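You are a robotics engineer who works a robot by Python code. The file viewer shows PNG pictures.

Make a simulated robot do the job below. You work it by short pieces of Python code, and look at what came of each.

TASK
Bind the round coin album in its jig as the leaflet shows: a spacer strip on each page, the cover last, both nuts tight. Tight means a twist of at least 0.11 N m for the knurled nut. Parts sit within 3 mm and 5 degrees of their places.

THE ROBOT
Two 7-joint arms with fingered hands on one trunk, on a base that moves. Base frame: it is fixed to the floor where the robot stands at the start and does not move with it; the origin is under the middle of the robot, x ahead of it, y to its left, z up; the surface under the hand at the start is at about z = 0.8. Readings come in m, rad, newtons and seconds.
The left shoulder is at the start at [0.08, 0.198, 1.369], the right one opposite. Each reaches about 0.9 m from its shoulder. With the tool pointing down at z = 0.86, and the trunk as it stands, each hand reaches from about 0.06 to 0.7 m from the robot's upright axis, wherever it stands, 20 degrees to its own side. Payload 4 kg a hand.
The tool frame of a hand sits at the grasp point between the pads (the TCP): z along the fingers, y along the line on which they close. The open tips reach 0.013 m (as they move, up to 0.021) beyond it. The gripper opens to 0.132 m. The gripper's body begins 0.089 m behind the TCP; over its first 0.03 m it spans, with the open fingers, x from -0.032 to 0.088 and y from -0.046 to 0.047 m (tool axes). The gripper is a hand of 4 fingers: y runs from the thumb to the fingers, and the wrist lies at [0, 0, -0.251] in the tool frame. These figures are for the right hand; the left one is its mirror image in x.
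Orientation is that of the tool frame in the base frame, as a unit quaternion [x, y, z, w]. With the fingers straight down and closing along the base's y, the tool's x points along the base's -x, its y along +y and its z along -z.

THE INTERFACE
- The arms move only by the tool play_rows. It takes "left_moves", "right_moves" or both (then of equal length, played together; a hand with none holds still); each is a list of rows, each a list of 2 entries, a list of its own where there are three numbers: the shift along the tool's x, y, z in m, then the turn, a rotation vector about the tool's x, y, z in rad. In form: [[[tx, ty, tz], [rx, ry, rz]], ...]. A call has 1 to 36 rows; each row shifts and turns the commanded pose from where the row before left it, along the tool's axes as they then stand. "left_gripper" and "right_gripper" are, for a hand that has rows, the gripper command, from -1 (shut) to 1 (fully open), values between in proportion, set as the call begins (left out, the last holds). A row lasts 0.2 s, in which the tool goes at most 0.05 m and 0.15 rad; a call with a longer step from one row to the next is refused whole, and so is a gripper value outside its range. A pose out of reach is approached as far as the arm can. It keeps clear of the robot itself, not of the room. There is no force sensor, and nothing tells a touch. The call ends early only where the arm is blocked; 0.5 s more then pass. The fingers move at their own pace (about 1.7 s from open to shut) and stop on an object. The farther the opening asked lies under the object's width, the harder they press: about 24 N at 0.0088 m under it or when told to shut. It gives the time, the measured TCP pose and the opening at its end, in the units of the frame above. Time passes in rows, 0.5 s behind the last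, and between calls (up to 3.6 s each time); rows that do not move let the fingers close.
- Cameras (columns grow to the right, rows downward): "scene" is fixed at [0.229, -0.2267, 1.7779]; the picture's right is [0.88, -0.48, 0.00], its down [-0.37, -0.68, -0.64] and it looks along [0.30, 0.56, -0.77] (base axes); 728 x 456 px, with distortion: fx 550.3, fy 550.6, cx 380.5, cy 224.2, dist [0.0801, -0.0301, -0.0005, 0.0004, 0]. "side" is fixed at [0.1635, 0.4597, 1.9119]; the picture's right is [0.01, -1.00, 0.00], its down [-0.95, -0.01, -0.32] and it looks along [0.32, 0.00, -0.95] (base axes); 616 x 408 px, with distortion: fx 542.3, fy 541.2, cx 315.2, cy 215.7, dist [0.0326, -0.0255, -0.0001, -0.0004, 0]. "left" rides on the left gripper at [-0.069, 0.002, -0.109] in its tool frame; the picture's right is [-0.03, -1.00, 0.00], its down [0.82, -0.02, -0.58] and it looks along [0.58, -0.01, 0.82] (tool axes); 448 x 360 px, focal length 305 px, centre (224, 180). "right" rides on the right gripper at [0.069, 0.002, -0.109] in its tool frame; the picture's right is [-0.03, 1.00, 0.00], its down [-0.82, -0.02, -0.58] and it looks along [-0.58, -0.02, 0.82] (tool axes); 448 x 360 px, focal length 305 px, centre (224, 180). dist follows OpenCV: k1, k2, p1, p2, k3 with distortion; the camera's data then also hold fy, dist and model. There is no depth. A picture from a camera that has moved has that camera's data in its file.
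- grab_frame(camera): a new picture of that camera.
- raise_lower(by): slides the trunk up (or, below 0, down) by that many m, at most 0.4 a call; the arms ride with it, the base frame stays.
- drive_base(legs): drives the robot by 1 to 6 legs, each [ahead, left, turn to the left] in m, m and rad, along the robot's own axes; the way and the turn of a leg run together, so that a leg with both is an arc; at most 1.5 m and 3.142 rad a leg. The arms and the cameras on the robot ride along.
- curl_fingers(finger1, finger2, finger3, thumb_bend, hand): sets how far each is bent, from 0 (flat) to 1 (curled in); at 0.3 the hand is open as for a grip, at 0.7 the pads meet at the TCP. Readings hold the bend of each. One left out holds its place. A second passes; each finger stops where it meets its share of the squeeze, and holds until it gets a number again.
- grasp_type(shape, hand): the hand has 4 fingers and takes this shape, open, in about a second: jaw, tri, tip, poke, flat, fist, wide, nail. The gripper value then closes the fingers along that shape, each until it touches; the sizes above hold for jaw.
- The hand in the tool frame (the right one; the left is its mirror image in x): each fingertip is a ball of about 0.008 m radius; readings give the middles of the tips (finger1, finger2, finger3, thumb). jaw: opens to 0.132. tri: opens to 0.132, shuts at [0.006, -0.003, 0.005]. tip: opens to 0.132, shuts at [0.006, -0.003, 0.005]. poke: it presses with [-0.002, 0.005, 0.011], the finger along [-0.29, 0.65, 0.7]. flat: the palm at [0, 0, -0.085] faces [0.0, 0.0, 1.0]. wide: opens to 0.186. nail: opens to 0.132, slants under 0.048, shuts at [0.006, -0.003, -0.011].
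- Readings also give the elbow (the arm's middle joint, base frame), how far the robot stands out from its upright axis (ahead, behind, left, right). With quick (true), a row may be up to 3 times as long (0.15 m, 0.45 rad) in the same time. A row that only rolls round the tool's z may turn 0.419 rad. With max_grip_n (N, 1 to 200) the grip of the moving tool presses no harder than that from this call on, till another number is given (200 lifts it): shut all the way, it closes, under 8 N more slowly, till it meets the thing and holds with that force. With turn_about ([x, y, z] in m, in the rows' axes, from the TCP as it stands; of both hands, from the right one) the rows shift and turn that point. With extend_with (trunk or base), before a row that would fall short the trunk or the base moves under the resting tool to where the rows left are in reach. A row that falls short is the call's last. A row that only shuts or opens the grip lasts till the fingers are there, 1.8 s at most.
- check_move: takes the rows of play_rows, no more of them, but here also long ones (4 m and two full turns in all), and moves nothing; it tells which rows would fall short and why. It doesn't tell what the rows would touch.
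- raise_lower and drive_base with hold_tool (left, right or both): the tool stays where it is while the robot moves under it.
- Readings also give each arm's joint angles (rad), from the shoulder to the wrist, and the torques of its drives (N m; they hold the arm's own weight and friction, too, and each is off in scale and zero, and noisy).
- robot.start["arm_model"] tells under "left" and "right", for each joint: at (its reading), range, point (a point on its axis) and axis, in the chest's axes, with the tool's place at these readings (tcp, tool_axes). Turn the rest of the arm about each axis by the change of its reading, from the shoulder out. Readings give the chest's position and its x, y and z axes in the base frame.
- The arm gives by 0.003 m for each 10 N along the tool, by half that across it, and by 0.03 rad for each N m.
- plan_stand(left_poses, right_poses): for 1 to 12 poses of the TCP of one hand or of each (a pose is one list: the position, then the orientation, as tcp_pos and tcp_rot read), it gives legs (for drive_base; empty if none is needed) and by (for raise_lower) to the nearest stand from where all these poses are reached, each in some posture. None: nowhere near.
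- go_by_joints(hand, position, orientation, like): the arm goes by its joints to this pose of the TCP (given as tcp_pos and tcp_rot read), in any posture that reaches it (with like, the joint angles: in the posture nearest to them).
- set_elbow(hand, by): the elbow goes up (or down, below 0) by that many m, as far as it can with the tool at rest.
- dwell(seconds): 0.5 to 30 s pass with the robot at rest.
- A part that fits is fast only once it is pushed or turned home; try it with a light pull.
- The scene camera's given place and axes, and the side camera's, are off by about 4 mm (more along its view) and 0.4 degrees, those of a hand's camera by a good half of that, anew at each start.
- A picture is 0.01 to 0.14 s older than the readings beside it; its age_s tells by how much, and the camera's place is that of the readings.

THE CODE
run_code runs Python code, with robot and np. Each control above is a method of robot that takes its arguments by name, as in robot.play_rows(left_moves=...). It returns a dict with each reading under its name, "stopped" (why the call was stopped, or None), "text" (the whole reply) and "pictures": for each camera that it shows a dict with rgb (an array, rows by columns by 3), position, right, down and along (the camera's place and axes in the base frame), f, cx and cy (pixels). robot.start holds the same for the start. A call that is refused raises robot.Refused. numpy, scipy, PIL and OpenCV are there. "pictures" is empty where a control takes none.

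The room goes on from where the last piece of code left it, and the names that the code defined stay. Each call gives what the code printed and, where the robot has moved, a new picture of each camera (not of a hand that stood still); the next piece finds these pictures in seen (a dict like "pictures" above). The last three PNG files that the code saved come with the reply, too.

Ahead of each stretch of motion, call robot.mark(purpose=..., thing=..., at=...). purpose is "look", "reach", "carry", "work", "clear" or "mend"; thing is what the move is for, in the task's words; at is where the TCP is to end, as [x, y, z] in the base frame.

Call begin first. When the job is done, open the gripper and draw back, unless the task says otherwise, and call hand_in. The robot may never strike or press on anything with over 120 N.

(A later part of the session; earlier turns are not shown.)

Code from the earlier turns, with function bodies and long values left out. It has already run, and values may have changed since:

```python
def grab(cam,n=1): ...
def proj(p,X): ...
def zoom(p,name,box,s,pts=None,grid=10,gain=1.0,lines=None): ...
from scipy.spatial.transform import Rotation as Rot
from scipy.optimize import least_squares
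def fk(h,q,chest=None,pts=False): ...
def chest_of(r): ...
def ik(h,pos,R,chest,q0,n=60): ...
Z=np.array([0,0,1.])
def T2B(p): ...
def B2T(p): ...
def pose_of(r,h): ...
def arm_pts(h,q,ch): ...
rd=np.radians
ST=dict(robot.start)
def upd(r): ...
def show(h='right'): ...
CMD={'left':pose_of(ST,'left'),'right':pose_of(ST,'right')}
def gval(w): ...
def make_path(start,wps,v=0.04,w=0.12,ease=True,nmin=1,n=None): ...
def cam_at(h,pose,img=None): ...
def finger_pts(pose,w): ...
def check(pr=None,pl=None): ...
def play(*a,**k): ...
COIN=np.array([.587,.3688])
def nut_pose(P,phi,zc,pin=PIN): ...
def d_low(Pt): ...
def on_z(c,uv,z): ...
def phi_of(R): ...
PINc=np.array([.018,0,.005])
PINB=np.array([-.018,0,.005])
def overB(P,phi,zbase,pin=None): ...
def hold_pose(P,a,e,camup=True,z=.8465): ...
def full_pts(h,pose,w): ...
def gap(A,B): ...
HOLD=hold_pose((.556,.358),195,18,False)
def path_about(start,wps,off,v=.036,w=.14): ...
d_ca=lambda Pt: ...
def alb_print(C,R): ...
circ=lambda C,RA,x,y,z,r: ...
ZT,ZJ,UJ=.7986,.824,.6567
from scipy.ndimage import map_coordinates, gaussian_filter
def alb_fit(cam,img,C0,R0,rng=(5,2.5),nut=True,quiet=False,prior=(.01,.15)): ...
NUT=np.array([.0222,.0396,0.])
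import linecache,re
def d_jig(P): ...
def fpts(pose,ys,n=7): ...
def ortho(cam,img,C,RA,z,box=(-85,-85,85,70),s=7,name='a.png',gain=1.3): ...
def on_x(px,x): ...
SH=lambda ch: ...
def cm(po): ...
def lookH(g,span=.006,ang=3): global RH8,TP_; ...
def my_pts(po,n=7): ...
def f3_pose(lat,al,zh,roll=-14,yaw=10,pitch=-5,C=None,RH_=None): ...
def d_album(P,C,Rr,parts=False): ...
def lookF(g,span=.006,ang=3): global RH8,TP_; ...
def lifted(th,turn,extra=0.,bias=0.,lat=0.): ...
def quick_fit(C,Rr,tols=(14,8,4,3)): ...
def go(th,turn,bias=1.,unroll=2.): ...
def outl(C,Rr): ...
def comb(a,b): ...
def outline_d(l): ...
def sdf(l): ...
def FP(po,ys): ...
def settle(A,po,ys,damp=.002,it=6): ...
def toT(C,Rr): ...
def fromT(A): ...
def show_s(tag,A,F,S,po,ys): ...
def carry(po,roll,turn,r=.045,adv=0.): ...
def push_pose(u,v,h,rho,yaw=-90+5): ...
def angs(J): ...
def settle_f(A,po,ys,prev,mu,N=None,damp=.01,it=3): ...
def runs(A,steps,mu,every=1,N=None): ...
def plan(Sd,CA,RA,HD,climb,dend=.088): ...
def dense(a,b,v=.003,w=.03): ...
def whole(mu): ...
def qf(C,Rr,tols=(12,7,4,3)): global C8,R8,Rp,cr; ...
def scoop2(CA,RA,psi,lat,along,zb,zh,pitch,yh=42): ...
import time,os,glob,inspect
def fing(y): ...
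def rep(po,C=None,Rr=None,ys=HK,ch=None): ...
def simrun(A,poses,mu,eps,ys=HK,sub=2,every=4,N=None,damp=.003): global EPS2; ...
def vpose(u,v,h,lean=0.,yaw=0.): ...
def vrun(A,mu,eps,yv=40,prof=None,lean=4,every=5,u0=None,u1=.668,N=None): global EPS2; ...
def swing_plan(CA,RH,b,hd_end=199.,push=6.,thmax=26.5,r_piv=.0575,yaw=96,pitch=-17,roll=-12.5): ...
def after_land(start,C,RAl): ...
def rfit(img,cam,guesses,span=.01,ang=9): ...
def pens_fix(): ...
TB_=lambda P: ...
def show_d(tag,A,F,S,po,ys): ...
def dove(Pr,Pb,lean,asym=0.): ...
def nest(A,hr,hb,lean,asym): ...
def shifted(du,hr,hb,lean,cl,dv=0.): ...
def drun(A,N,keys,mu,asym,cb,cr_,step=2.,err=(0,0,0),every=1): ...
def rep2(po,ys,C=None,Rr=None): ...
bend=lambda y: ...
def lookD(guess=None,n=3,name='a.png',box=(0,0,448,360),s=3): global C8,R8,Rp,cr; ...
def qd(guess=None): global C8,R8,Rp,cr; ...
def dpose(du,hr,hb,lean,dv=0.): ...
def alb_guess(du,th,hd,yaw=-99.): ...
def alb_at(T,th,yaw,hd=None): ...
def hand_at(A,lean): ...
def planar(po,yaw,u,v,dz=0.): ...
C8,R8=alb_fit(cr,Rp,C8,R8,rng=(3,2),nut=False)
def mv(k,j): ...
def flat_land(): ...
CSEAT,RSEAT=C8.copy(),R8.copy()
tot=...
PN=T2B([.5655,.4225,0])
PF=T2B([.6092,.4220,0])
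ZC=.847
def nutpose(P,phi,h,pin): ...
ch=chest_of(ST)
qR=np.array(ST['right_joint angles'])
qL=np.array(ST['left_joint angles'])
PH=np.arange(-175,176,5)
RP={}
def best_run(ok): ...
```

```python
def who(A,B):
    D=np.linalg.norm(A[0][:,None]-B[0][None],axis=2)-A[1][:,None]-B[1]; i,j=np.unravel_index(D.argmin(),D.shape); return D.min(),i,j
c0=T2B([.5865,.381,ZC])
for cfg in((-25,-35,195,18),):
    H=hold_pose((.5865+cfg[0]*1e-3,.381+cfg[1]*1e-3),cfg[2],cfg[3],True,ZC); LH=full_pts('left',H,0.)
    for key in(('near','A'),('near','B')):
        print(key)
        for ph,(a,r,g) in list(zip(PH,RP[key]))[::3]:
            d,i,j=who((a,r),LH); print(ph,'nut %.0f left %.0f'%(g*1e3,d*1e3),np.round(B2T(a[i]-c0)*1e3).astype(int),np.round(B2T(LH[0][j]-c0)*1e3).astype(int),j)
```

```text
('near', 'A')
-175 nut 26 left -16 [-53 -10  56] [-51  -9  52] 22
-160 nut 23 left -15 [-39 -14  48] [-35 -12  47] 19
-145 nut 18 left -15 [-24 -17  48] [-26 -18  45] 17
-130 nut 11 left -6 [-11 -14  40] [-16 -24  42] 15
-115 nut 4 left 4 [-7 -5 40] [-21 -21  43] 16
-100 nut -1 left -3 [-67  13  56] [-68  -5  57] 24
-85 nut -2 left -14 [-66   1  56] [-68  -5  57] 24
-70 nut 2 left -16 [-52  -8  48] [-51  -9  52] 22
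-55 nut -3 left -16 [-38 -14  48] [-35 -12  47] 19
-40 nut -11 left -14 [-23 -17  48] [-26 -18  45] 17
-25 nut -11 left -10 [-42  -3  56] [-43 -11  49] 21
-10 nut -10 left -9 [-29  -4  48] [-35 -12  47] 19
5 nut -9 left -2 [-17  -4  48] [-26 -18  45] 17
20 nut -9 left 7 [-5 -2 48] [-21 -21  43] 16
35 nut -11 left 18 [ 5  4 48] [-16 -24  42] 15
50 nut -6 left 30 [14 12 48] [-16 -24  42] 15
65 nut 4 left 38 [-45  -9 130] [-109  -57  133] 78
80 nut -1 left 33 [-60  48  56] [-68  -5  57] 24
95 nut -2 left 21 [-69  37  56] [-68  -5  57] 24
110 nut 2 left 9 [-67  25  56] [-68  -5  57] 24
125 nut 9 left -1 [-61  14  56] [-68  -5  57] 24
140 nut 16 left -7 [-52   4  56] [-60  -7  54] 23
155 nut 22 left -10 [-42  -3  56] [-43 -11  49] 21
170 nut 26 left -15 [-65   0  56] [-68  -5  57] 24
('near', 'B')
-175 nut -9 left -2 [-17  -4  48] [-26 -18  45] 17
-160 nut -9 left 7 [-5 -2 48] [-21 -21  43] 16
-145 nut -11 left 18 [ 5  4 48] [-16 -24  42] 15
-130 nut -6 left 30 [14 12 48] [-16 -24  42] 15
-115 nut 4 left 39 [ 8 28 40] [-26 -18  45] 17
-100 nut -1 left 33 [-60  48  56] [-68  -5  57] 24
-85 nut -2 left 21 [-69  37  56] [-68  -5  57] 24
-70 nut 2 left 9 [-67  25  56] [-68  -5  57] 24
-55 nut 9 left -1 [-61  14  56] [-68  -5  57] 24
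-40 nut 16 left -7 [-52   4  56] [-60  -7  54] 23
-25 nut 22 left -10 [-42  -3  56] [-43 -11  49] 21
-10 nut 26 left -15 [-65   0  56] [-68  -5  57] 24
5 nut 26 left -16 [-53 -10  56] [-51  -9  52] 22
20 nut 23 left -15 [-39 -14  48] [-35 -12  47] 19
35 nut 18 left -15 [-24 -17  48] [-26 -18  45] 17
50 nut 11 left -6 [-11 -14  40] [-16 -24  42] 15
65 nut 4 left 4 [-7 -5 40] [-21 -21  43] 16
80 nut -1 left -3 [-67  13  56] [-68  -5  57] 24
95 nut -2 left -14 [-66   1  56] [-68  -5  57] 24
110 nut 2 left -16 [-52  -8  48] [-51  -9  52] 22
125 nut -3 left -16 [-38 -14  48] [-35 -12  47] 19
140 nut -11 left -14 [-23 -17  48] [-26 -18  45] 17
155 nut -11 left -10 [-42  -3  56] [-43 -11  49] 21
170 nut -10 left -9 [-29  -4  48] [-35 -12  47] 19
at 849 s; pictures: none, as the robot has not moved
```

```python
def hand_all(h,pose,ys):
    "ys: finger1, finger2, finger3, thumb"
    a,r=fpts(pose,ys if h=='right' else [ys[1],ys[0],ys[3],ys[2]],n=6); b,rb=full_pts(h,pose,0.); return np.r_[a,b[60:]],np.r_[r,rb[60:]]
def hold1(lx,ly,a_,e_,yt=62,roll=0.,z=ZC):
    "left thumb's ball on the cover at local (lx,ly); wrist toward heading a_, e_ above level; camera down"
    d=T2B([np.cos(rd(a_)),np.sin(rd(a_)),0]); zt=-np.cos(rd(e_))*d-np.sin(rd(e_))*Z; x=-np.sin(rd(e_))*d+np.cos(rd(e_))*Z
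    R=np.array([x,np.cross(zt,x),zt]).T@Rot.from_rotvec([0,0,rd(roll)]).as_matrix(); return T2B([.5865+lx*1e-3,.381+ly*1e-3,z+.008])-R@np.array([-.018,-yt*1e-3,.005]),R
RP={}; QR={}
for nm,P,other in(('near',PN,PF),('far',PF,PN)):
    for pn,pin in(('A',PINc),('B',PINB)):
        L=[]; q=qR.copy(); qs={}
        for ph in list(range(85,176,5))+[None]+list(range(80,-176,-5)):
            if ph is None: q=qs[85]; continue
            q,e=ik('right',*nutpose(P,ph,.009,pin),ch,q); qs[ph]=q if e<.002 else None
        for ph in PH:
            po=nutpose(P,ph,.009,pin); a1,r1=hand_all('right',po,[21]*4); a2,r2=hand_all('right',po,[17,8,8,17] if pn=='A' else [8,17,17,8]); a,r=np.r_[a1,a2],np.r_[r1,r2]
            g=(comb(np.linalg.norm((a-other)[:,:2],axis=1)-.0092,a[:,2]-ZC-.012)-r).min()
            L.append((a,r,g if qs[ph] is not None else -1))
        RP[nm,pn]=L; QR[nm,pn]=qs
print('other nut',[(int(p),round(l[2]*1e3)) for p,l in list(zip(PH,RP['near','B']))[::2]])
RARM=arm_pts('right',QR['near','B'][0],ch); RARM2=arm_pts('right',QR['far','A'][20],ch)
for cfg in((-18,-25,180,18,62,0),(-18,-25,170,18,62,0),(-12,-30,175,18,66,0),(-12,-30,175,18,66,12),(-12,-30,165,22,70,12),(-5,-30,175,18,70,12),(-15,-35,170,18,66,12)):
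    H=hold1(*cfg); LH=hand_all('left',H,[8,8,8,cfg[4]]); q=qL.copy()
    for po in make_path(CMD['left'],[H]): q,e=ik('left',*po,ch,q)
    LA=arm_pts('left',q,ch); P=B2T(LH[0]); 
    print(cfg,[(k[0][0]+k[1],best_run([g>-.001 and gap((a,r),LH)>.005 for a,r,g in L])) for k,L in RP.items()],'\n    arms %.0f %.0f'%(min(gap(RARM,LH),gap(RARM,LA))*1e3,min(gap(RARM2,LH),gap(RARM2,LA))*1e3),'jig %.0f table %.0f'%((d_jig(LH[0])-LH[1]).min()*1e3,(P[:,2]-LH[1]).min()*1e3-798.6),'album',np.round(((d_album(LH[0][:72],CSEAT,RSEAT)-LH[1][:72])*1e3).reshape(4,-1).min(1)),'wrist',np.round(B2T(H[0]-H[1][:,2]*.251),3),'ik %.4f'%e,np.round(q,2))
print('HOLD wrist',np.round(B2T(HOLD[0]-HOLD[1][:,2]*.251),3),'chest',np.round(B2T(ch[0]),3))
```

```text
other nut [(-175, -9), (-165, -10), (-155, -11), (-145, -11), (-135, -8), (-125, -2), (-115, 5), (-105, 2), (-95, 0), (-85, 0), (-75, 2), (-65, 6), (-55, 10), (-45, 15), (-35, 19), (-25, 23), (-15, 26), (-5, 28), (5, 28), (15, 25), (25, 22), (35, 18), (45, 14), (55, 9), (65, 5), (75, 2), (85, 0), (95, 0), (105, 2), (115, 4), (125, -2), (135, -8), (145, -11), (155, -11), (165, -10), (175, -8)]
(-18, -25, 180, 18, 62, 0) [('nA', (115, 60, 175)), ('nB', (125, -120, 5)), ('fA', (240, -120, 120)), ('fB', (115, 60, 175))] 
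    arms 24 37 jig 23 table 20 album [48. 28. -0. 38.] wrist [0.331 0.294 0.951] ik 0.0000 [-1.15 -0.24  0.2   1.6   1.72  1.    2.6 ]
(-18, -25, 170, 18, 62, 0) [('nA', (105, 60, 165)), ('nB', (105, -120, -15)), ('fA', (240, -120, 120)), ('fB', (115, 60, 175))] 
    arms 41 59 jig 23 table 20 album [50. 29. -0. 38.] wrist [0.323 0.336 0.951] ik 0.0000 [-1.06 -0.33  0.18  1.71  1.93  0.71  2.51]
(-12, -30, 175, 18, 66, 0) [('nA', (115, 60, 175)), ('nB', (135, -120, 15)), ('fA', (240, -120, 120)), ('fB', (115, 60, 175))] 
    arms 27 41 jig 23 table 20 album [55. 34. -0. 39.] wrist [0.332 0.306 0.951] ik 0.0000 [-1.12 -0.26  0.19  1.63  1.81  0.87  2.57]
(-12, -30, 175, 18, 66, 12) [('nA', (115, 60, 175)), ('nB', (135, -120, 15)), ('fA', (240, -120, 120)), ('fB', (115, 60, 175))] 
    arms 40 53 jig 23 table 8 album [49. 28. -0. 34.] wrist [0.327 0.304 0.938] ik 0.0000 [-1.14 -0.25  0.18  1.59  1.76  0.86  2.43]
(-12, -30, 165, 22, 70, 12) [('nA', (115, 60, 175)), ('nB', (115, -120, -5)), ('fA', (240, -120, 120)), ('fB', (115, 60, 175))] 
    arms 40 59 jig 23 table 16 album [54. 31. -0. 36.] wrist [0.328 0.342 0.954] ik 0.0001 [-1.03 -0.36  0.23  1.69  2.16  0.65  2.09]
(-5, -30, 175, 18, 70, 12) [('nA', (115, 60, 175)), ('nB', (150, -120, 30)), ('fA', (240, -120, 120)), ('fB', (115, 60, 175))] 
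    arms 37 51 jig 23 table 7 album [50. 30. -0. 35.] wrist [0.334 0.3   0.937] ik 0.0000 [-1.13 -0.23  0.18  1.57  1.76  0.86  2.43]
(-15, -35, 170, 18, 66, 12) [('nA', (115, 60, 175)), ('nB', (240, -120, 120)), ('fA', (240, -120, 120)), ('fB', (115, 60, 175))] 
    arms 48 63 jig 23 table 8 album [55. 33. -0. 37.] wrist [0.321 0.321 0.938] ik 0.0000 [-1.11 -0.3   0.17  1.64  1.85  0.74  2.39]
HOLD wrist [0.326 0.296 0.951] chest [0.12  0.296 1.322]
at 849 s; pictures: none, as the robot has not moved
```

```python
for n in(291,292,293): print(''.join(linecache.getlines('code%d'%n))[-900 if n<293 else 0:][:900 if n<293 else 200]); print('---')
Rp=grab('right',8); po=pose_of(ST,'right'); cr=cam_at('right',po); C8,R8=alb_fit(cr,Rp,C8,R8,rng=(3,2),nut=False); alb_print(C8,R8); CSEAT,RSEAT=C8.copy(),R8.copy()
ortho(cr,Rp,C8,R8,0,box=(-35,28,-8,55),s=24,name='a.png',gain=1.5)
zoom(Rp,'b.png',(170,295,310,355),8,grid=10,gain=1.5,lines=[proj(cr,circ(C8,R8,-.0215,.0404,z,.002)) for z in(0,.0075)]+[proj(cr,circ(C8,R8,.0222,.0396,z,r)) for z,r in((0,.009),(.012,.0081))])
pd=grab('side',8); zoom(pd,'c.png',(215,170,275,230),14,grid=10)
```

```text
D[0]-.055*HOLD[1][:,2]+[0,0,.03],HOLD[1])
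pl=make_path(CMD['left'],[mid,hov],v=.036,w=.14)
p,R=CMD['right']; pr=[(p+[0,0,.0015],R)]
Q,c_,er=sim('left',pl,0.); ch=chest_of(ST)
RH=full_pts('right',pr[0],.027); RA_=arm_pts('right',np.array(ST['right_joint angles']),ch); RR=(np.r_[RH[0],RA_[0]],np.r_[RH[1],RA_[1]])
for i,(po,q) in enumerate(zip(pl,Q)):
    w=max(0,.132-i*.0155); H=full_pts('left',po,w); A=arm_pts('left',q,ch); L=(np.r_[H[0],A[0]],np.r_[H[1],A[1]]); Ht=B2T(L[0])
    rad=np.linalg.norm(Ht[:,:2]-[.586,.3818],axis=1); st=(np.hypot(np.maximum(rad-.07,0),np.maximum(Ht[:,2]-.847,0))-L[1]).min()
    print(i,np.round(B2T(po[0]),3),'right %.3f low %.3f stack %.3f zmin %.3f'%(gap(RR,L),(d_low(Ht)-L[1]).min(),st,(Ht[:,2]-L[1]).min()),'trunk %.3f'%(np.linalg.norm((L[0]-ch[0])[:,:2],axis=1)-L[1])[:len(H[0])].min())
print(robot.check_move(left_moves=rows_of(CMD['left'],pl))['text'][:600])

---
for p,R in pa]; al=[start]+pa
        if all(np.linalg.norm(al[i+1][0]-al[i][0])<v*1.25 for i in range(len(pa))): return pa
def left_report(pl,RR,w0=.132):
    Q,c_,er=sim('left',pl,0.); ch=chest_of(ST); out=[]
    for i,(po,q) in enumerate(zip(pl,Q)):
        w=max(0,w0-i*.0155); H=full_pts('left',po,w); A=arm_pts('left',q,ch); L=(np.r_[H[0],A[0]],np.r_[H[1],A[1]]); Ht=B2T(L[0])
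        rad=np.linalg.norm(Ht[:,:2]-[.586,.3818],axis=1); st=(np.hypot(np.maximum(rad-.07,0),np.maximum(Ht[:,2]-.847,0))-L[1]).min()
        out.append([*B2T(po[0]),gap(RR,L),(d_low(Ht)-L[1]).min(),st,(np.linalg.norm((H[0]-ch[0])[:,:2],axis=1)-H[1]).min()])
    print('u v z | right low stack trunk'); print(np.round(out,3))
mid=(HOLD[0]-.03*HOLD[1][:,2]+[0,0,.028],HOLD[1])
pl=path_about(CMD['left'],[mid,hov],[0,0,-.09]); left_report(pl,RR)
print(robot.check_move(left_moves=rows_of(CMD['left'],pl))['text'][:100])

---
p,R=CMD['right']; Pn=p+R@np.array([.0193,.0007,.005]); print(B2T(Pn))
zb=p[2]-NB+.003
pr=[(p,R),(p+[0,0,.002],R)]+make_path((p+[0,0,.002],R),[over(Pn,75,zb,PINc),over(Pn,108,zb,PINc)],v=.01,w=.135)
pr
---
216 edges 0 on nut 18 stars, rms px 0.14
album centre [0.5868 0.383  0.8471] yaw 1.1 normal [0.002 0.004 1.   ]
at 849 s; pictures: a.png, b.png, c.png
```

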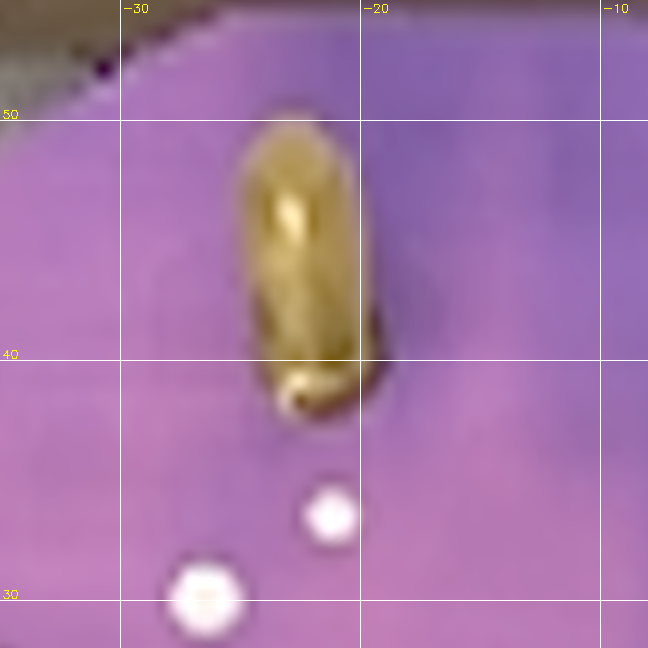

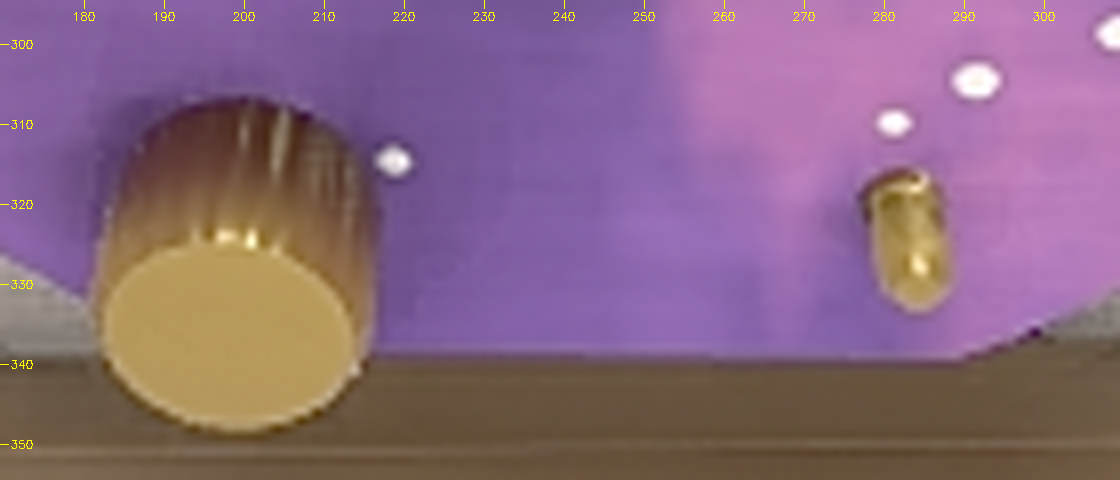

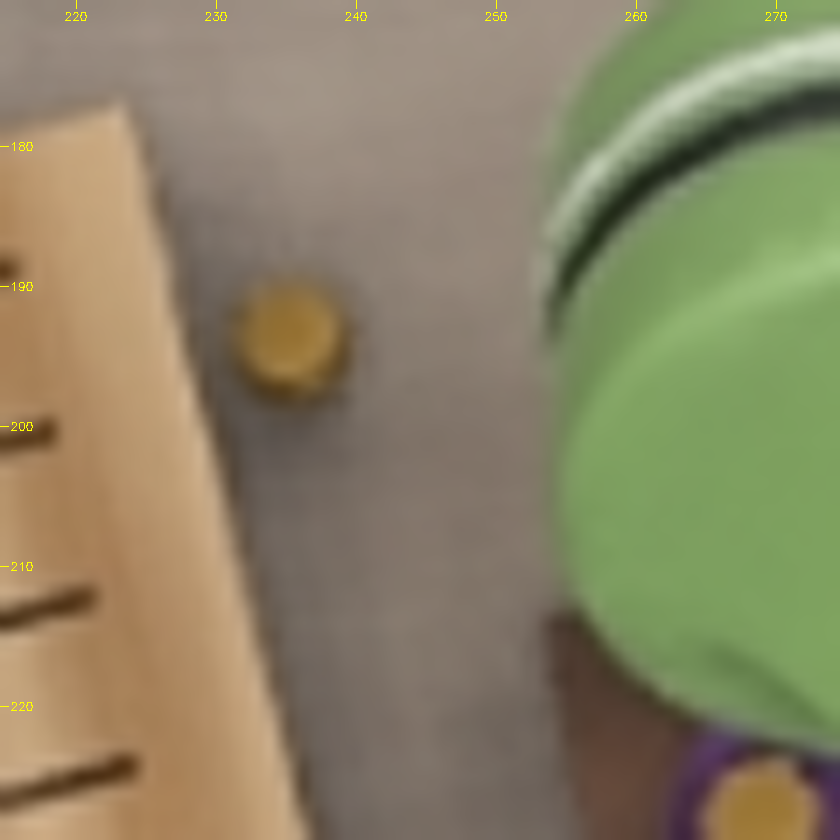

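```python
POSTL=np.array([-.0218,.0403,0.]); PN=CSEAT+RSEAT@POSTL; PF=CSEAT+RSEAT@NUT; print(np.round(B2T(PN),4),np.round(B2T(PF),4))
YT=66; H=hold1(-12,-36,171,20,YT,8); LYS=[8,8,8,YT]
Hh_=(H[0]+Z*.012,H[1]); Hm=(H[0]-.035*H[1][:,2]+Z*.03,H[1])
pl=path_about(CMD['left'],[Hm,Hh_],[0,0,-.09]); print(len(pl))
p,R=CMD['right']; UP=[(p+T2B([0,0,z]),R) for z in(.008,.026,.042)]
N1=T2B([.717,.4775,0]); off=T2B([.0025,0,0]); dR=np.eye(3)
def tpose(P,phi,z,pin=PINB): return nutpose(P,phi,z-ZC,pin)
HN=cm(tpose(N1,90,ZT+.0096+.030))
pr=make_path(UP[-1],[(cm(tpose(N1,90,.885))[0]+T2B([-.04,-.03,0]),HN[1]),HN],v=.022,w=.1); print(len(pr))
n=max(len(pl),len(pr)); prr=pr+[pr[-1]]*(n-len(pr)); ql,qr=qL.copy(),qR.copy()
for po in UP: rep2(po,[62,72,54,96])
for i in range(n):
    ql,e1=ik('left',*pl[i],ch,ql); qr,e2=ik('right',*prr[i],ch,qr); y=max(22,96-i*8.3)
    LHh=hand_all('left',pl[i],LYS); LA=arm_pts('left',ql,ch); RHh=hand_all('right',prr[i],[min(y,62),min(y,72),min(y,54),y]); RA_=arm_pts('right',qr,ch)
    Lall=(np.r_[LHh[0],LA[0]],np.r_[LHh[1],LA[1]]); Rall=(np.r_[RHh[0],RA_[0]],np.r_[RHh[1],RA_[1]]); P=B2T(LHh[0])
    if i%2==0 or i==n-1: print(i,np.round(B2T(pl[i][0]),3),'arms %.0f'%(gap(Lall,Rall)*1e3),'L: album %.0f low %.0f table %.0f'%((d_album(LHh[0],C8,R8)-LHh[1]).min()*1e3,(d_low(P)-LHh[1]).min()*1e3,(P[:,2]-LHh[1]).min()*1e3-798.6),'R: album %.0f ca %.0f'%((d_album(RHh[0],C8,R8)-RHh[1]).min()*1e3,(d_ca(B2T(RHh[0]))-RHh[1]).min()*1e3),'ik %.3f'%max(e1,e2),np.round(ql,2))
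check(UP+pr,[CMD['left']]*3+pl)
```

```text
[0.5642 0.4229 0.847 ] [0.6082 0.423  0.8469]
15
10
album [19.9  2.   6.9 56.4] jig [24.1 15.4 20.4 54.4] nut 133 rack 132 table 40.8
album [29.7 12.7 19.2 68.1] jig [42.1 33.4 38.4 69.8] nut 139 rack 137 table 58.8
album [42.3 27.6 33.7 79.6] jig [58.1 49.4 54.4 84.3] nut 147 rack 142 table 74.8
0 [0.42  0.572 0.923] arms 152 L: album 179 low 81 table 111 R: album 27 ca 134 ik 0.000 [-0.11 -0.82  1.38  1.43  2.15  2.54 -0.26]
2 [0.423 0.489 0.922] arms 112 L: album 130 low 79 table 106 R: album 28 ca 117 ik 0.000 [-0.35 -0.82  1.05  1.83  2.36  2.32  0.2 ]
4 [0.434 0.419 0.92 ] arms 73 L: album 101 low 73 table 101 R: album 18 ca 104 ik 0.000 [-0.63 -0.76  0.79  2.04  2.47  1.99  0.7 ]
6 [0.452 0.363 0.917] arms 43 L: album 85 low 72 table 95 R: album 25 ca 93 ik 0.000 [-0.89 -0.69  0.62  2.08  2.45  1.66  1.14]
8 [0.475 0.321 0.914] arms 49 L: album 62 low 57 table 90 R: album 35 ca 65 ik 0.000 [-1.07 -0.6   0.49  2.03  2.34  1.39  1.51]
10 [0.503 0.294 0.91 ] arms 61 L: album 49 low 44 table 85 R: album 43 ca 59 ik 0.000 [-1.16 -0.5   0.37  1.93  2.16  1.14  1.87]
12 [0.532 0.283 0.905] arms 76 L: album 39 low 40 table 56 R: album 43 ca 59 ik 0.000 [-1.17 -0.4   0.26  1.81  1.94  0.93  2.23]
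14 [0.562 0.278 0.877] arms 88 L: album 12 low 12 table 28 R: album 43 ca 59 ik 0.000 [-1.1  -0.3   0.21  1.68  1.95  0.82  2.3 ]
every row is in reach
at 849 s; pictures: scene, side
```

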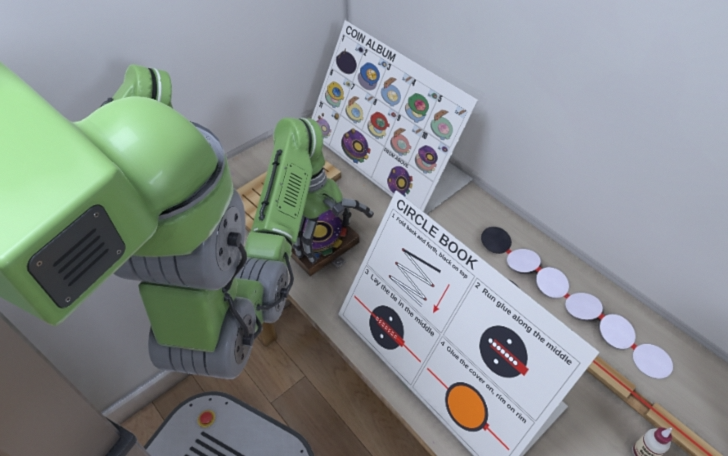

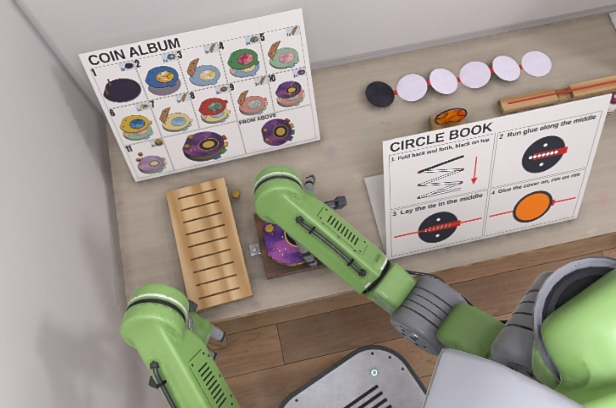

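```python
p,R=CMD['right']; UP=[(p+T2B([du,0,z]),R) for du,z in((-.0015,.006),(-.002,.024),(-.002,.042))]
pr=make_path(UP[-1],[(cm(tpose(N1,90,.887))[0]+T2B([-.04,-.03,0]),HN[1]),HN],v=.022,w=.1,n=12)
robot.mark(purpose='clear',thing='coin album',at=UP[-1][0].tolist())
play(right=UP,left=pl[:3],lg=-1,max_grip_n=30)
robot.mark(purpose='reach',thing='second knurled nut',at=HN[0].tolist())
play(right=pr,left=pl[3:],rg=gval(.028))
upd(robot.curl_fingers(thumb_bend=bend(YT),hand='left')); print(ST['left_bend'],ST['left_fingertips'],ST['left_joint torques'],ST['right_fingertips']); show()
Rp=grab('right',6); po=pose_of(ST,'right'); cr=cam_at('right',po)
def ring(cam,P,z,r): t_=np.linspace(0,2*np.pi,41); return proj(cam,np.c_[P[0]+r*np.cos(t_),P[1]+r*np.sin(t_),z+0*t_])
zoom(Rp,'a.png',(150,110,300,230),8,grid=10,gain=1.4,lines=[ring(cr,N1,ZT+.012,.0081),ring(cr,N1,ZT,.009),proj(cr,TB_([[u,.491,.83] for u in(.69,.753)]))])
```

```text
right n 3 err mm [-3.8  0.1 -0.2] mrad [-5. -8. -2.] w 0.1451 q [-0.332, -0.262, 1.129, 1.026, 0.888, -2.67, -1.398] t 850.3
left n 3 err mm [-4.4 -1.5  0.5] mrad [-4.  4.  6.] w 0.0 q [-0.36, -0.836, 1.056, 1.861, 2.339, 2.34, 0.204] t 850.3
right n 12 err mm [-2.8  0.8 -0.1] mrad [-4. -8.  2.] w 0.0382 q [-0.279, 0.546, 0.478, 0.6, 0.642, -1.977, -1.871] t 854.0
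left n 12 err mm [-4.5 -1.  -0.7] mrad [ 1.  7. -2.] w 0.0 q [-1.126, -0.309, 0.216, 1.714, 1.958, 0.853, 2.267] t 854.0
[0.91, 0.71, 0.72, 0.37] [[-0.018, -0.0317, -0.0204], [0.0183, 0.0063, 0.0049], [0.0176, -0.0025, 0.0048], [-0.0191, -0.0692, 0.0047]] [-0.26, 5.58, 8.15, 7.44, -0.71, -0.67, -0.08] [[0.0173, 0.028, 0.0049], [-0.0177, 0.0283, 0.005], [-0.018, -0.0281, 0.0052], [0.0189, -0.0278, 0.0059]]
right t 855.2 tcp [0.7168 0.4602 0.8431] z [ 0.008 -0.004 -1.   ] x [ 0.002 -1.     0.004] w 0.0382 q [-0.279, 0.546, 0.478, 0.6, 0.642, -1.977, -1.871]
at 855 s; pictures: scene, right, left, side, a.png
```

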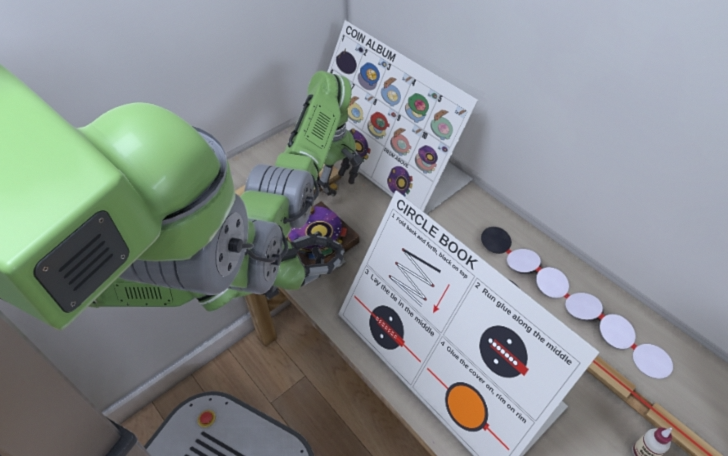

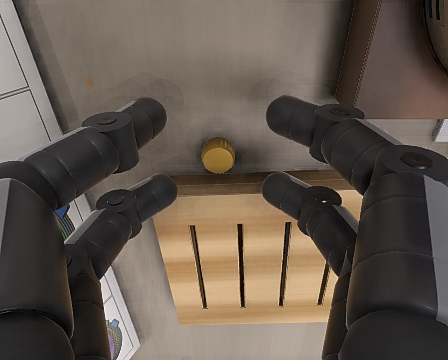

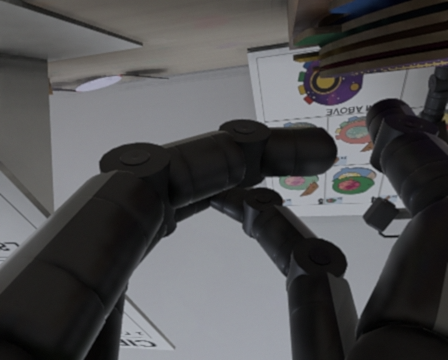

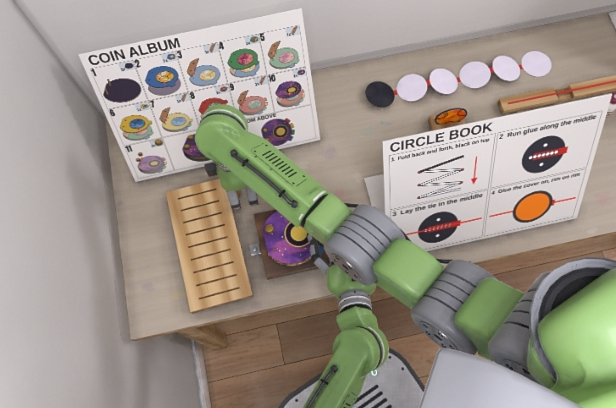

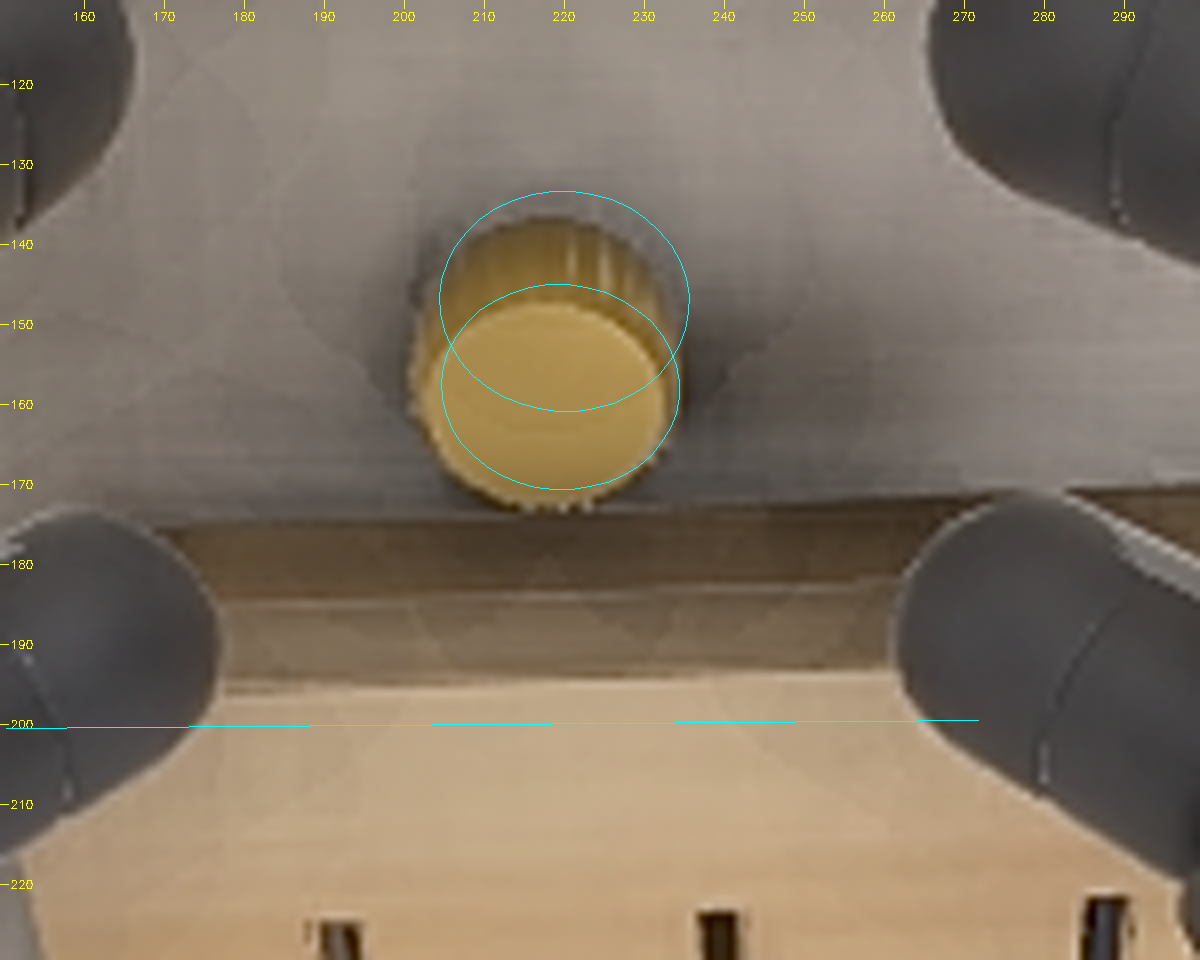

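```python
gw=lambda w:gval(w*.132/.186)
def top_fit(img,cam,P,z,r=.0081,it=3):
    "centre of a nut's top face at height z from the yellow edge on its far half and the face's near edge"
    A=img['avg']; Y=gaussian_filter(A[...,0]+A[...,1]-2*A[...,2],.6); P=np.array(P,float)
    for _ in range(it):
        t_=np.linspace(0,2*np.pi,36,endpoint=False); Q=proj(cam,np.c_[P[0]+r*np.cos(t_),P[1]+r*np.sin(t_),z+0*t_]); T_=np.roll(Q,-1,0)-np.roll(Q,1,0); N=np.c_[T_[:,1],-T_[:,0]]; N/=np.linalg.norm(N,axis=1)[:,None]; N*=np.sign(((Q-Q.mean(0))*N).sum(1))[:,None]
        s=np.arange(-3.5,3.51,.25); E=[]
        for i in range(36):
            q=Q[i]+s[:,None]*N[i]; g=-np.gradient(map_coordinates(Y,(q[:,1],q[:,0]),order=1))*4; j=g.argmax()
            if g[j]>7 and 2<j<len(s)-3: w=np.clip(g[j-3:j+4]-.5*g[j],0,None); E.append((t_[i],Q[i]+(w@s[j-3:j+4]/w.sum())*N[i],N[i]))
        te=np.array([e[0] for e in E]); Qe=np.array([e[1] for e in E]); Ne=np.array([e[2] for e in E])
        f=lambda x:np.r_[((proj(cam,np.c_[x[0]+x[2]*np.cos(te),x[1]+x[2]*np.sin(te),z+0*te])-Qe)*Ne).sum(1)/.4,(x[2]-.0083)/.0003]
        sol=least_squares(f,[P[0],P[1],r],x_scale=.001,loss='soft_l1'); P[:2]=sol.x[:2]; r=sol.x[2]
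    return np.r_[P[:2],z],r,len(E)
N1,r_,ne=top_fit(Rp,cr,on_z(cr,(217.7,159.8),ZT+.012),ZT+.012); print(np.round(B2T(N1),4),r_,ne)
for row in(173.3,183.7,194.6):
    print(row,[(z,round(B2T(on_z(cr,(220,row),z))[1],4)) for z in(ZT,.805,.81,.815,.82,.825,.83)])
pd=grab('side',4); print('side cam rack edge',[np.round(B2T(on_z(pd,(229.2,198),z))-B2T(on_z(pd,(235.3,193.2),.8106))+B2T(N1),4) for z in(.815,.82,.83)])
Lp=grab('left',8); zoom(Lp,'b.png',(270,0,448,120),7,grid=10,gain=2.2)
zoom(Rp,'a.png',(130,140,300,340),5,grid=10,gain=1.4,lines=[ring(cr,N1,ZT+.012,r_),ring(cr,N1,ZT,.009)])
```

```text
[0.7182 0.4788 0.8106] 0.008265500852945706 32
173.3 [(0.7986, np.float64(0.4953)), (0.805, np.float64(0.4911)), (0.81, np.float64(0.4877)), (0.815, np.float64(0.4844)), (0.82, np.float64(0.4811)), (0.825, np.float64(0.4778)), (0.83, np.float64(0.4744))]
183.7 [(0.7986, np.float64(0.5031)), (0.805, np.float64(0.4985)), (0.81, np.float64(0.495)), (0.815, np.float64(0.4914)), (0.82, np.float64(0.4878)), (0.825, np.float64(0.4842)), (0.83, np.float64(0.4807))]
194.6 [(0.7986, np.float64(0.5117)), (0.805, np.float64(0.5068)), (0.81, np.float64(0.5029)), (0.815, np.float64(0.4991)), (0.82, np.float64(0.4952)), (0.825, np.float64(0.4914)), (0.83, np.float64(0.4875))]
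side cam rack edge [array([0.7086, 0.4933, 0.815 ]), array([0.7066, 0.4929, 0.82  ]), array([0.7026, 0.4922, 0.83  ])]
at 855 s; pictures: b.png, a.png
```

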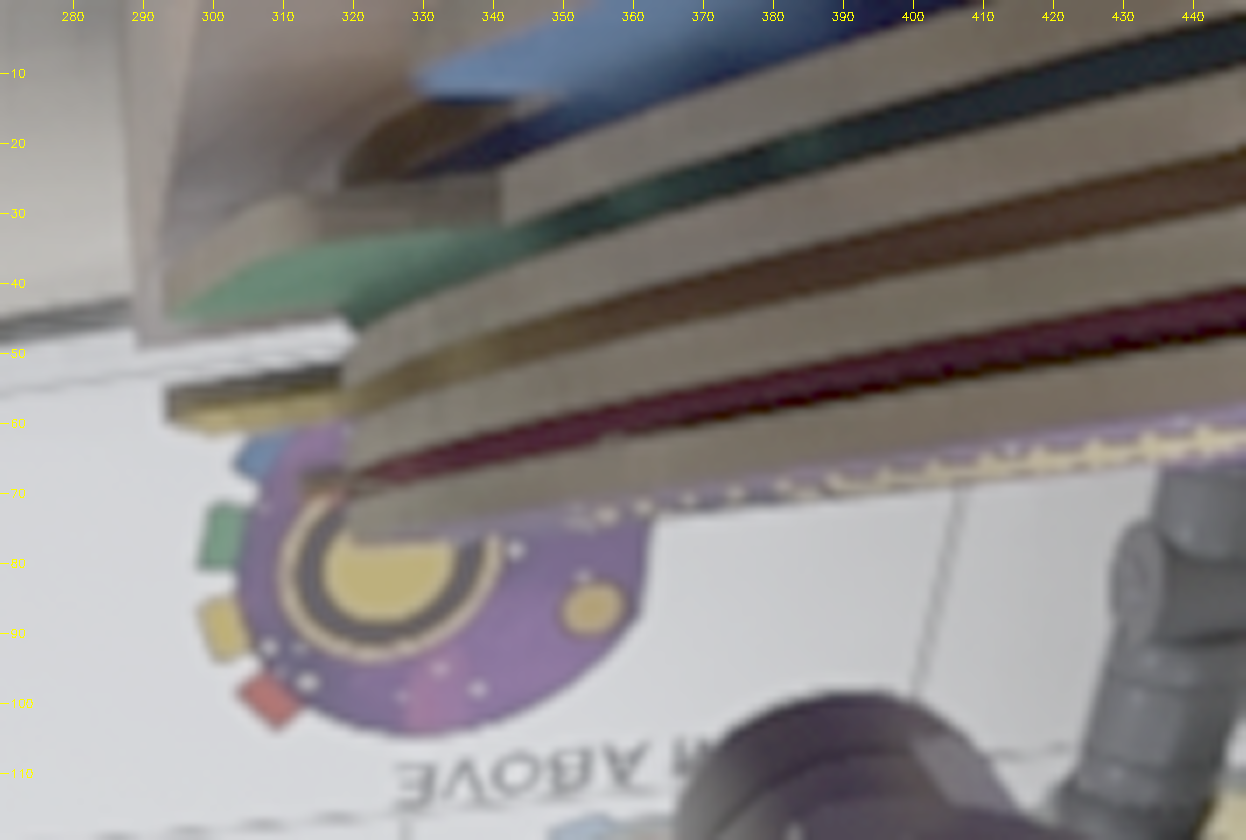

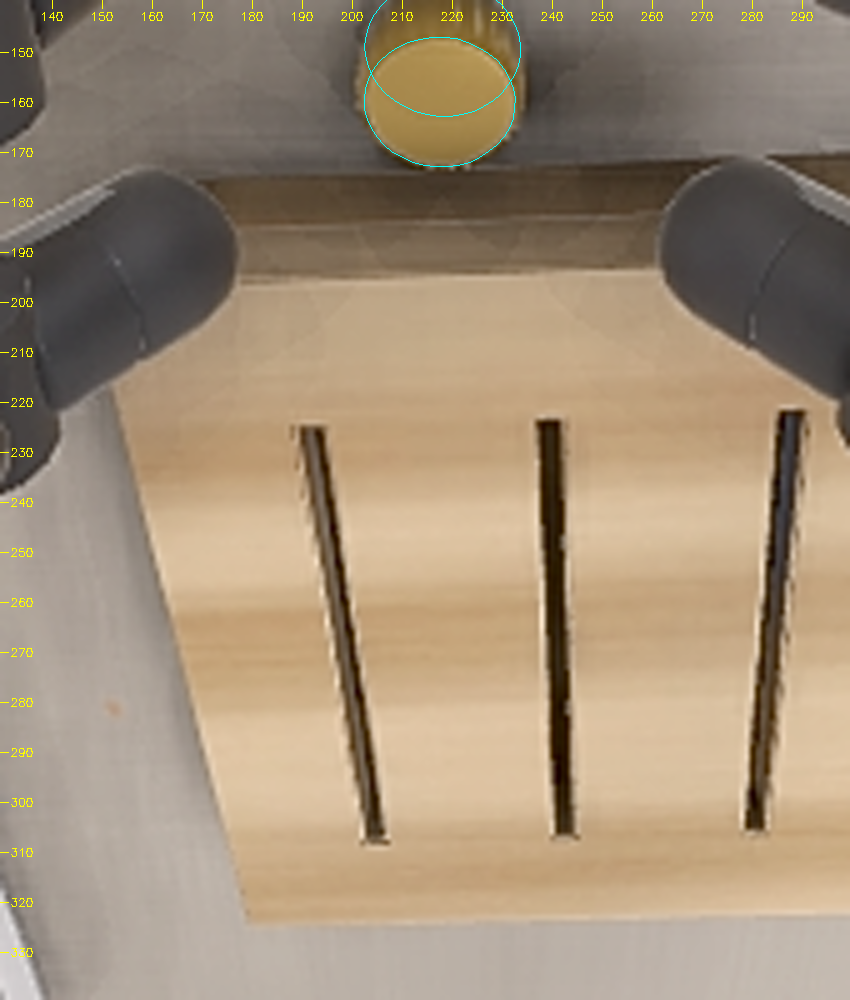

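```python
TQL=np.array(ST['left_joint torques']); qL0=np.array(ST['left_joint angles'])
def left_force():
    q=np.array(ST['left_joint angles']); p,R,Pj,Aj=fk('left',q,chest_of(ST),True); c=p+R@np.array(ST['left_fingertips'][3])
    J=np.array([np.cross(Aj[j],c-Pj[j]) for j in range(7)]); w=1/np.array([1.,1.,.8,.6,.12,.12,.08]); F=np.linalg.lstsq(J*w[:,None],(np.array(ST['left_joint torques'])-TQL)*w,rcond=None)[0]
    pm,Rm=pose_of(ST,'left'); b=pm+Rm@np.array(ST['left_fingertips'][3]); print('left pushes N',np.round(B2T(F),1),'thumb local',np.round((b-CSEAT)@RSEAT*1e3,1),'finger1 local',np.round((pm+Rm@np.array(ST['left_fingertips'][0])-CSEAT)@RSEAT*1e3,1)); return B2T(F)
left_force()
now=pose_of(ST,'right'); off=CMD['right'][0]-now[0]; dR=CMD['right'][1]@now[1].T
def cmp(po,pin=PINB):
    "command that brings the pinch point, not the TCP, to its place"
    now=pose_of(ST,'right'); c=CMD['right']; dR_=c[1]@now[1].T; R=dR_@po[1]; return po[0]+po[1]@pin+(c[0]+c[1]@pin-now[0]-now[1]@pin)-R@pin,R
G=cmp(tpose(N1,90,ZT+.0100)); pr=make_path(CMD['right'],[(G[0]+Z*.012,G[1]),G],v=.009)
pm,Rm=pose_of(ST,'left'); hb_=(pm+Rm@np.array(ST['left_fingertips'][3]))[2]-ZC-.008; print('thumb over cover',hb_)
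p,R=CMD['left']; Lh0=(p+T2B([.002,-.002,-hb_]),R); pl=[(p+(Lh0[0]-p)*k,R) for k in(.35,.7,.92)]+[(Lh0[0]-Z*z,R) for z in(.0015,.0035)]
robot.mark(purpose='reach',thing='second knurled nut',at=G[0].tolist())
play(right=pr,left=pl,rg=gw(.027)); left_force(); print(ST['right_fingertips'])
def nutB(z,name='a.png',n=4,P=None):
    global Rp,cr
    Rp=grab('right',n); po=pose_of(ST,'right'); cr=cam_at('right',po); pin=po[0]+po[1]@PINB
    Pn,r_,ne=top_fit(Rp,cr,np.r_[pin[:2],z] if P is None else P,z,it=4); o=po[1].T@(np.r_[Pn[:2],pin[2]]-pin)*1e3
    print('nut top at',np.round(B2T(Pn),4),'r %.2f n %d'%(r_*1e3,ne),'from pinch x,y',np.round(o[:2],2),'balls %.1f under its top'%((z-pin[2])*1e3))
    zoom(Rp,name,(165,150,275,235),10,grid=10,gain=1.4,lines=[ring(cr,Pn,z,r_)]); return Pn,o
Pn,o=nutB(ZT+.012,P=N1)
```

```text
left pushes N [0. 0. 0.] thumb local [-17.3 -35.6  18.5] finger1 local [-48.4 -67.9  23.2]
thumb over cover 0.010731031986481517
right n 5 err mm [-3.   0.5  1.3] mrad [ -1. -11.   2.] w 0.0277 q [-0.274, 0.606, 0.372, 0.56, 0.588, -1.855, -1.937] t 857.0
left n 5 err mm [-3.8 -1.8  0.5] mrad [3. 1. 3.] w 0.0314 q [-1.129, -0.279, 0.188, 1.669, 1.911, 0.834, 2.335] t 857.0
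left pushes N [ 2.3  0.7 -2. ] thumb local [-14.8 -36.4   7.4] finger1 local [-46.1 -70.6  10.1]
[[0.0177, 0.0218, 0.0053], [-0.0171, 0.0211, 0.0058], [-0.0182, -0.0206, 0.0058], [0.0178, -0.021, 0.0042]]
nut top at [0.7177 0.4799 0.8106] r 8.29 n 34 from pinch x,y [-1.26  0.23] balls 0.6 under its top
at 857 s; pictures: scene, right, left, side, a.png
```

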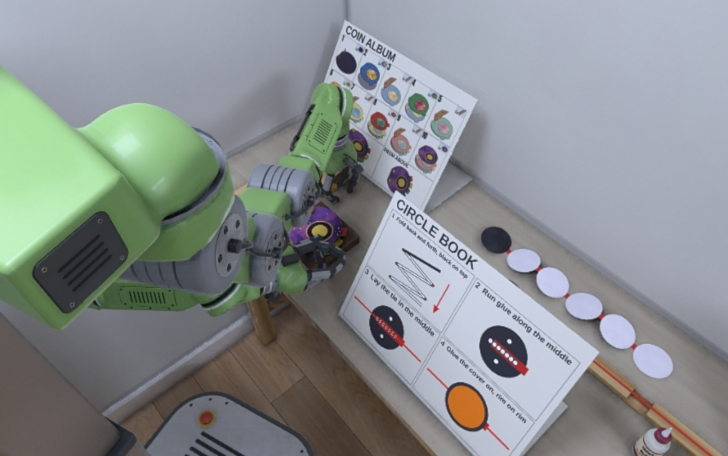

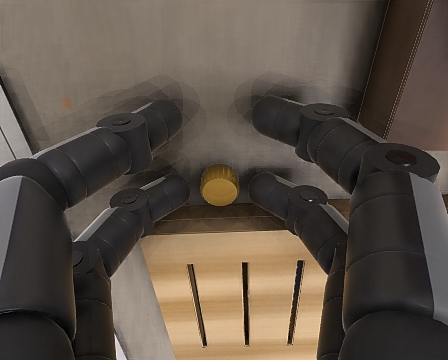

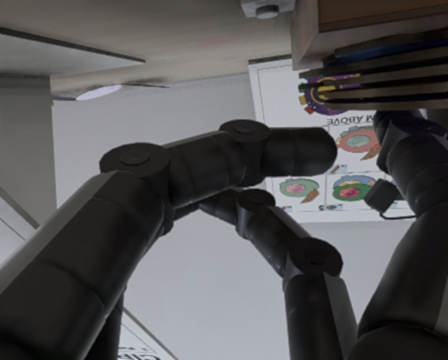

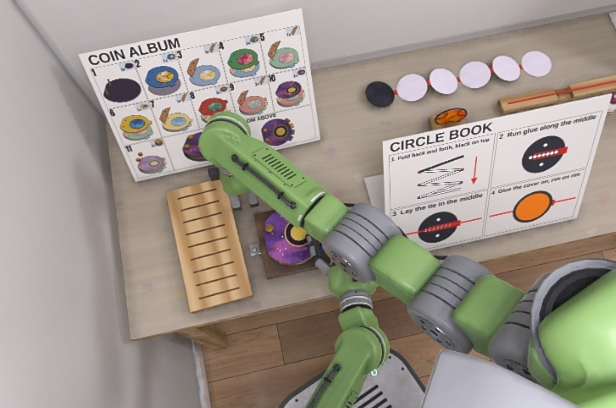

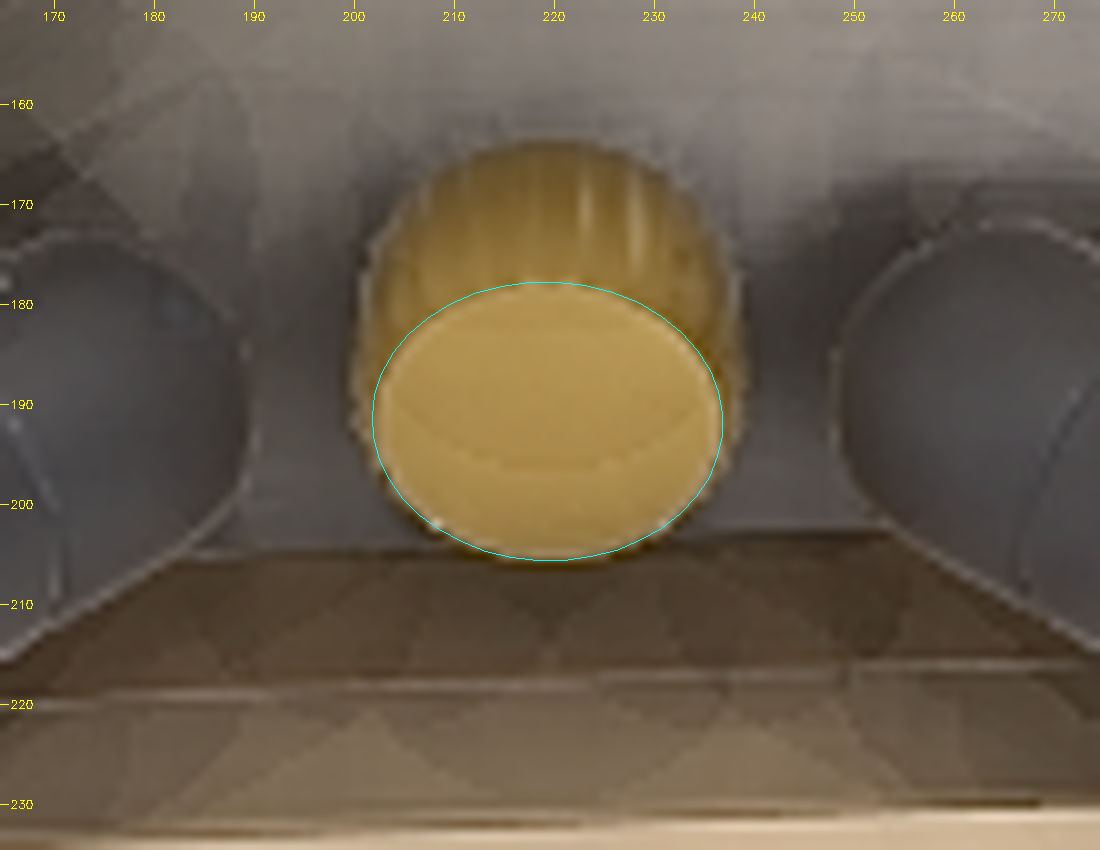

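```python
p,R=CMD['right']; G=(p+R@np.array([-.0009,.0002,0])-Z*.0021,R)
pl=[(Lh0[0]-Z*z,Lh0[1]) for z in(.0058,.008)]
robot.mark(purpose='reach',thing='second knurled nut',at=G[0].tolist())
play(right=[G,G],left=pl); left_force(); Pn,o=nutB(ZT+.012,P=Pn,name='b.png')
if abs(o[0])<1.0:
    play(right=[G]*3,rg=-1,max_grip_n=9); print(ST['right_fingertips'],ST['right_bend']); Pn,o=nutB(ZT+.012,P=Pn)
Lp2=grab('left',8); zoom(Lp2,'c.png',(270,20,448,150),7,grid=10,gain=2.2)
```

```text
right n 2 err mm [-2.7  1.1  2.6] mrad [ -3. -12.   2.] w 0.0266 q [-0.276, 0.618, 0.36, 0.552, 0.583, -1.845, -1.939] t 858.4
left n 2 err mm [-5.2 -1.7  1.1] mrad [11. -3.  9.] w 0.0323 q [-1.133, -0.272, 0.182, 1.656, 1.892, 0.836, 2.351] t 858.4
left pushes N [ 4.6  1.3 -5.5] thumb local [-15.2 -35.1   3.7] finger1 local [-47.6 -70.5   6.4]
nut top at [0.7178 0.4802 0.8106] r 8.27 n 34 from pinch x,y [-0.07  0.23] balls 1.4 under its top
right n 3 err mm [-2.4  0.8  2.9] mrad [ -4. -11.   2.] w 0.0001 q [-0.276, 0.621, 0.358, 0.548, 0.583, -1.847, -1.939] t 861.0
[[0.0179, 0.0044, 0.0049], [-0.0176, 0.0055, 0.0044], [-0.018, -0.0021, 0.0031], [0.0188, -0.0042, 0.0058]] [0.72, 0.71, 0.72, 0.7]
Traceback (most recent call last):
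  File "code504", line 19, in nutB
    Pn,r_,ne=top_fit(Rp,cr,np.r_[pin[:2],z] if P is None else P,z,it=4); o=po[1].T@(np.r_[Pn[:2],pin[2]]-pin)*1e3
             ~~~~~~~^^^^^^^^^^^^^^^^^^^^^^^^^^^^^^^^^^^^^^^^^^^^^^^^^^^
  File "code503", line 13, in top_fit
    sol=least_squares(f,[P[0],P[1],r],x_scale=.001,loss='soft_l1'); P[:2]=sol.x[:2]; r=sol.x[2]
  File "code503", line 12, in <lambda>
    f=lambda x:np.r_[((proj(cam,np.c_[x[0]+x[2]*np.cos(te),x[1]+x[2]*np.sin(te),z+0*te])-Qe)*Ne).sum(1)/.4,(x[2]-.0083)/.0003]
                       ~~~~^^^^^^^^^^^^^^^^^^^^^^^^^^^^^^^^^^^^^^^^^^^^^^^^^^^^^^^^^^^^^
  File "code3", line 14, in proj
    return cv2.projectPoints(Xc,np.zeros(3),np.zeros(3),K,d)[0][:,0]
           ~~~~~~~~~~~~~~~~~~~~~~~~~~~~~~~~~~~~~~~~~~~~~~~~~~~~^^^^^
TypeError: 'NoneType' object is not subscriptable
at 861 s; pictures: scene, right, left, side, b.png
```

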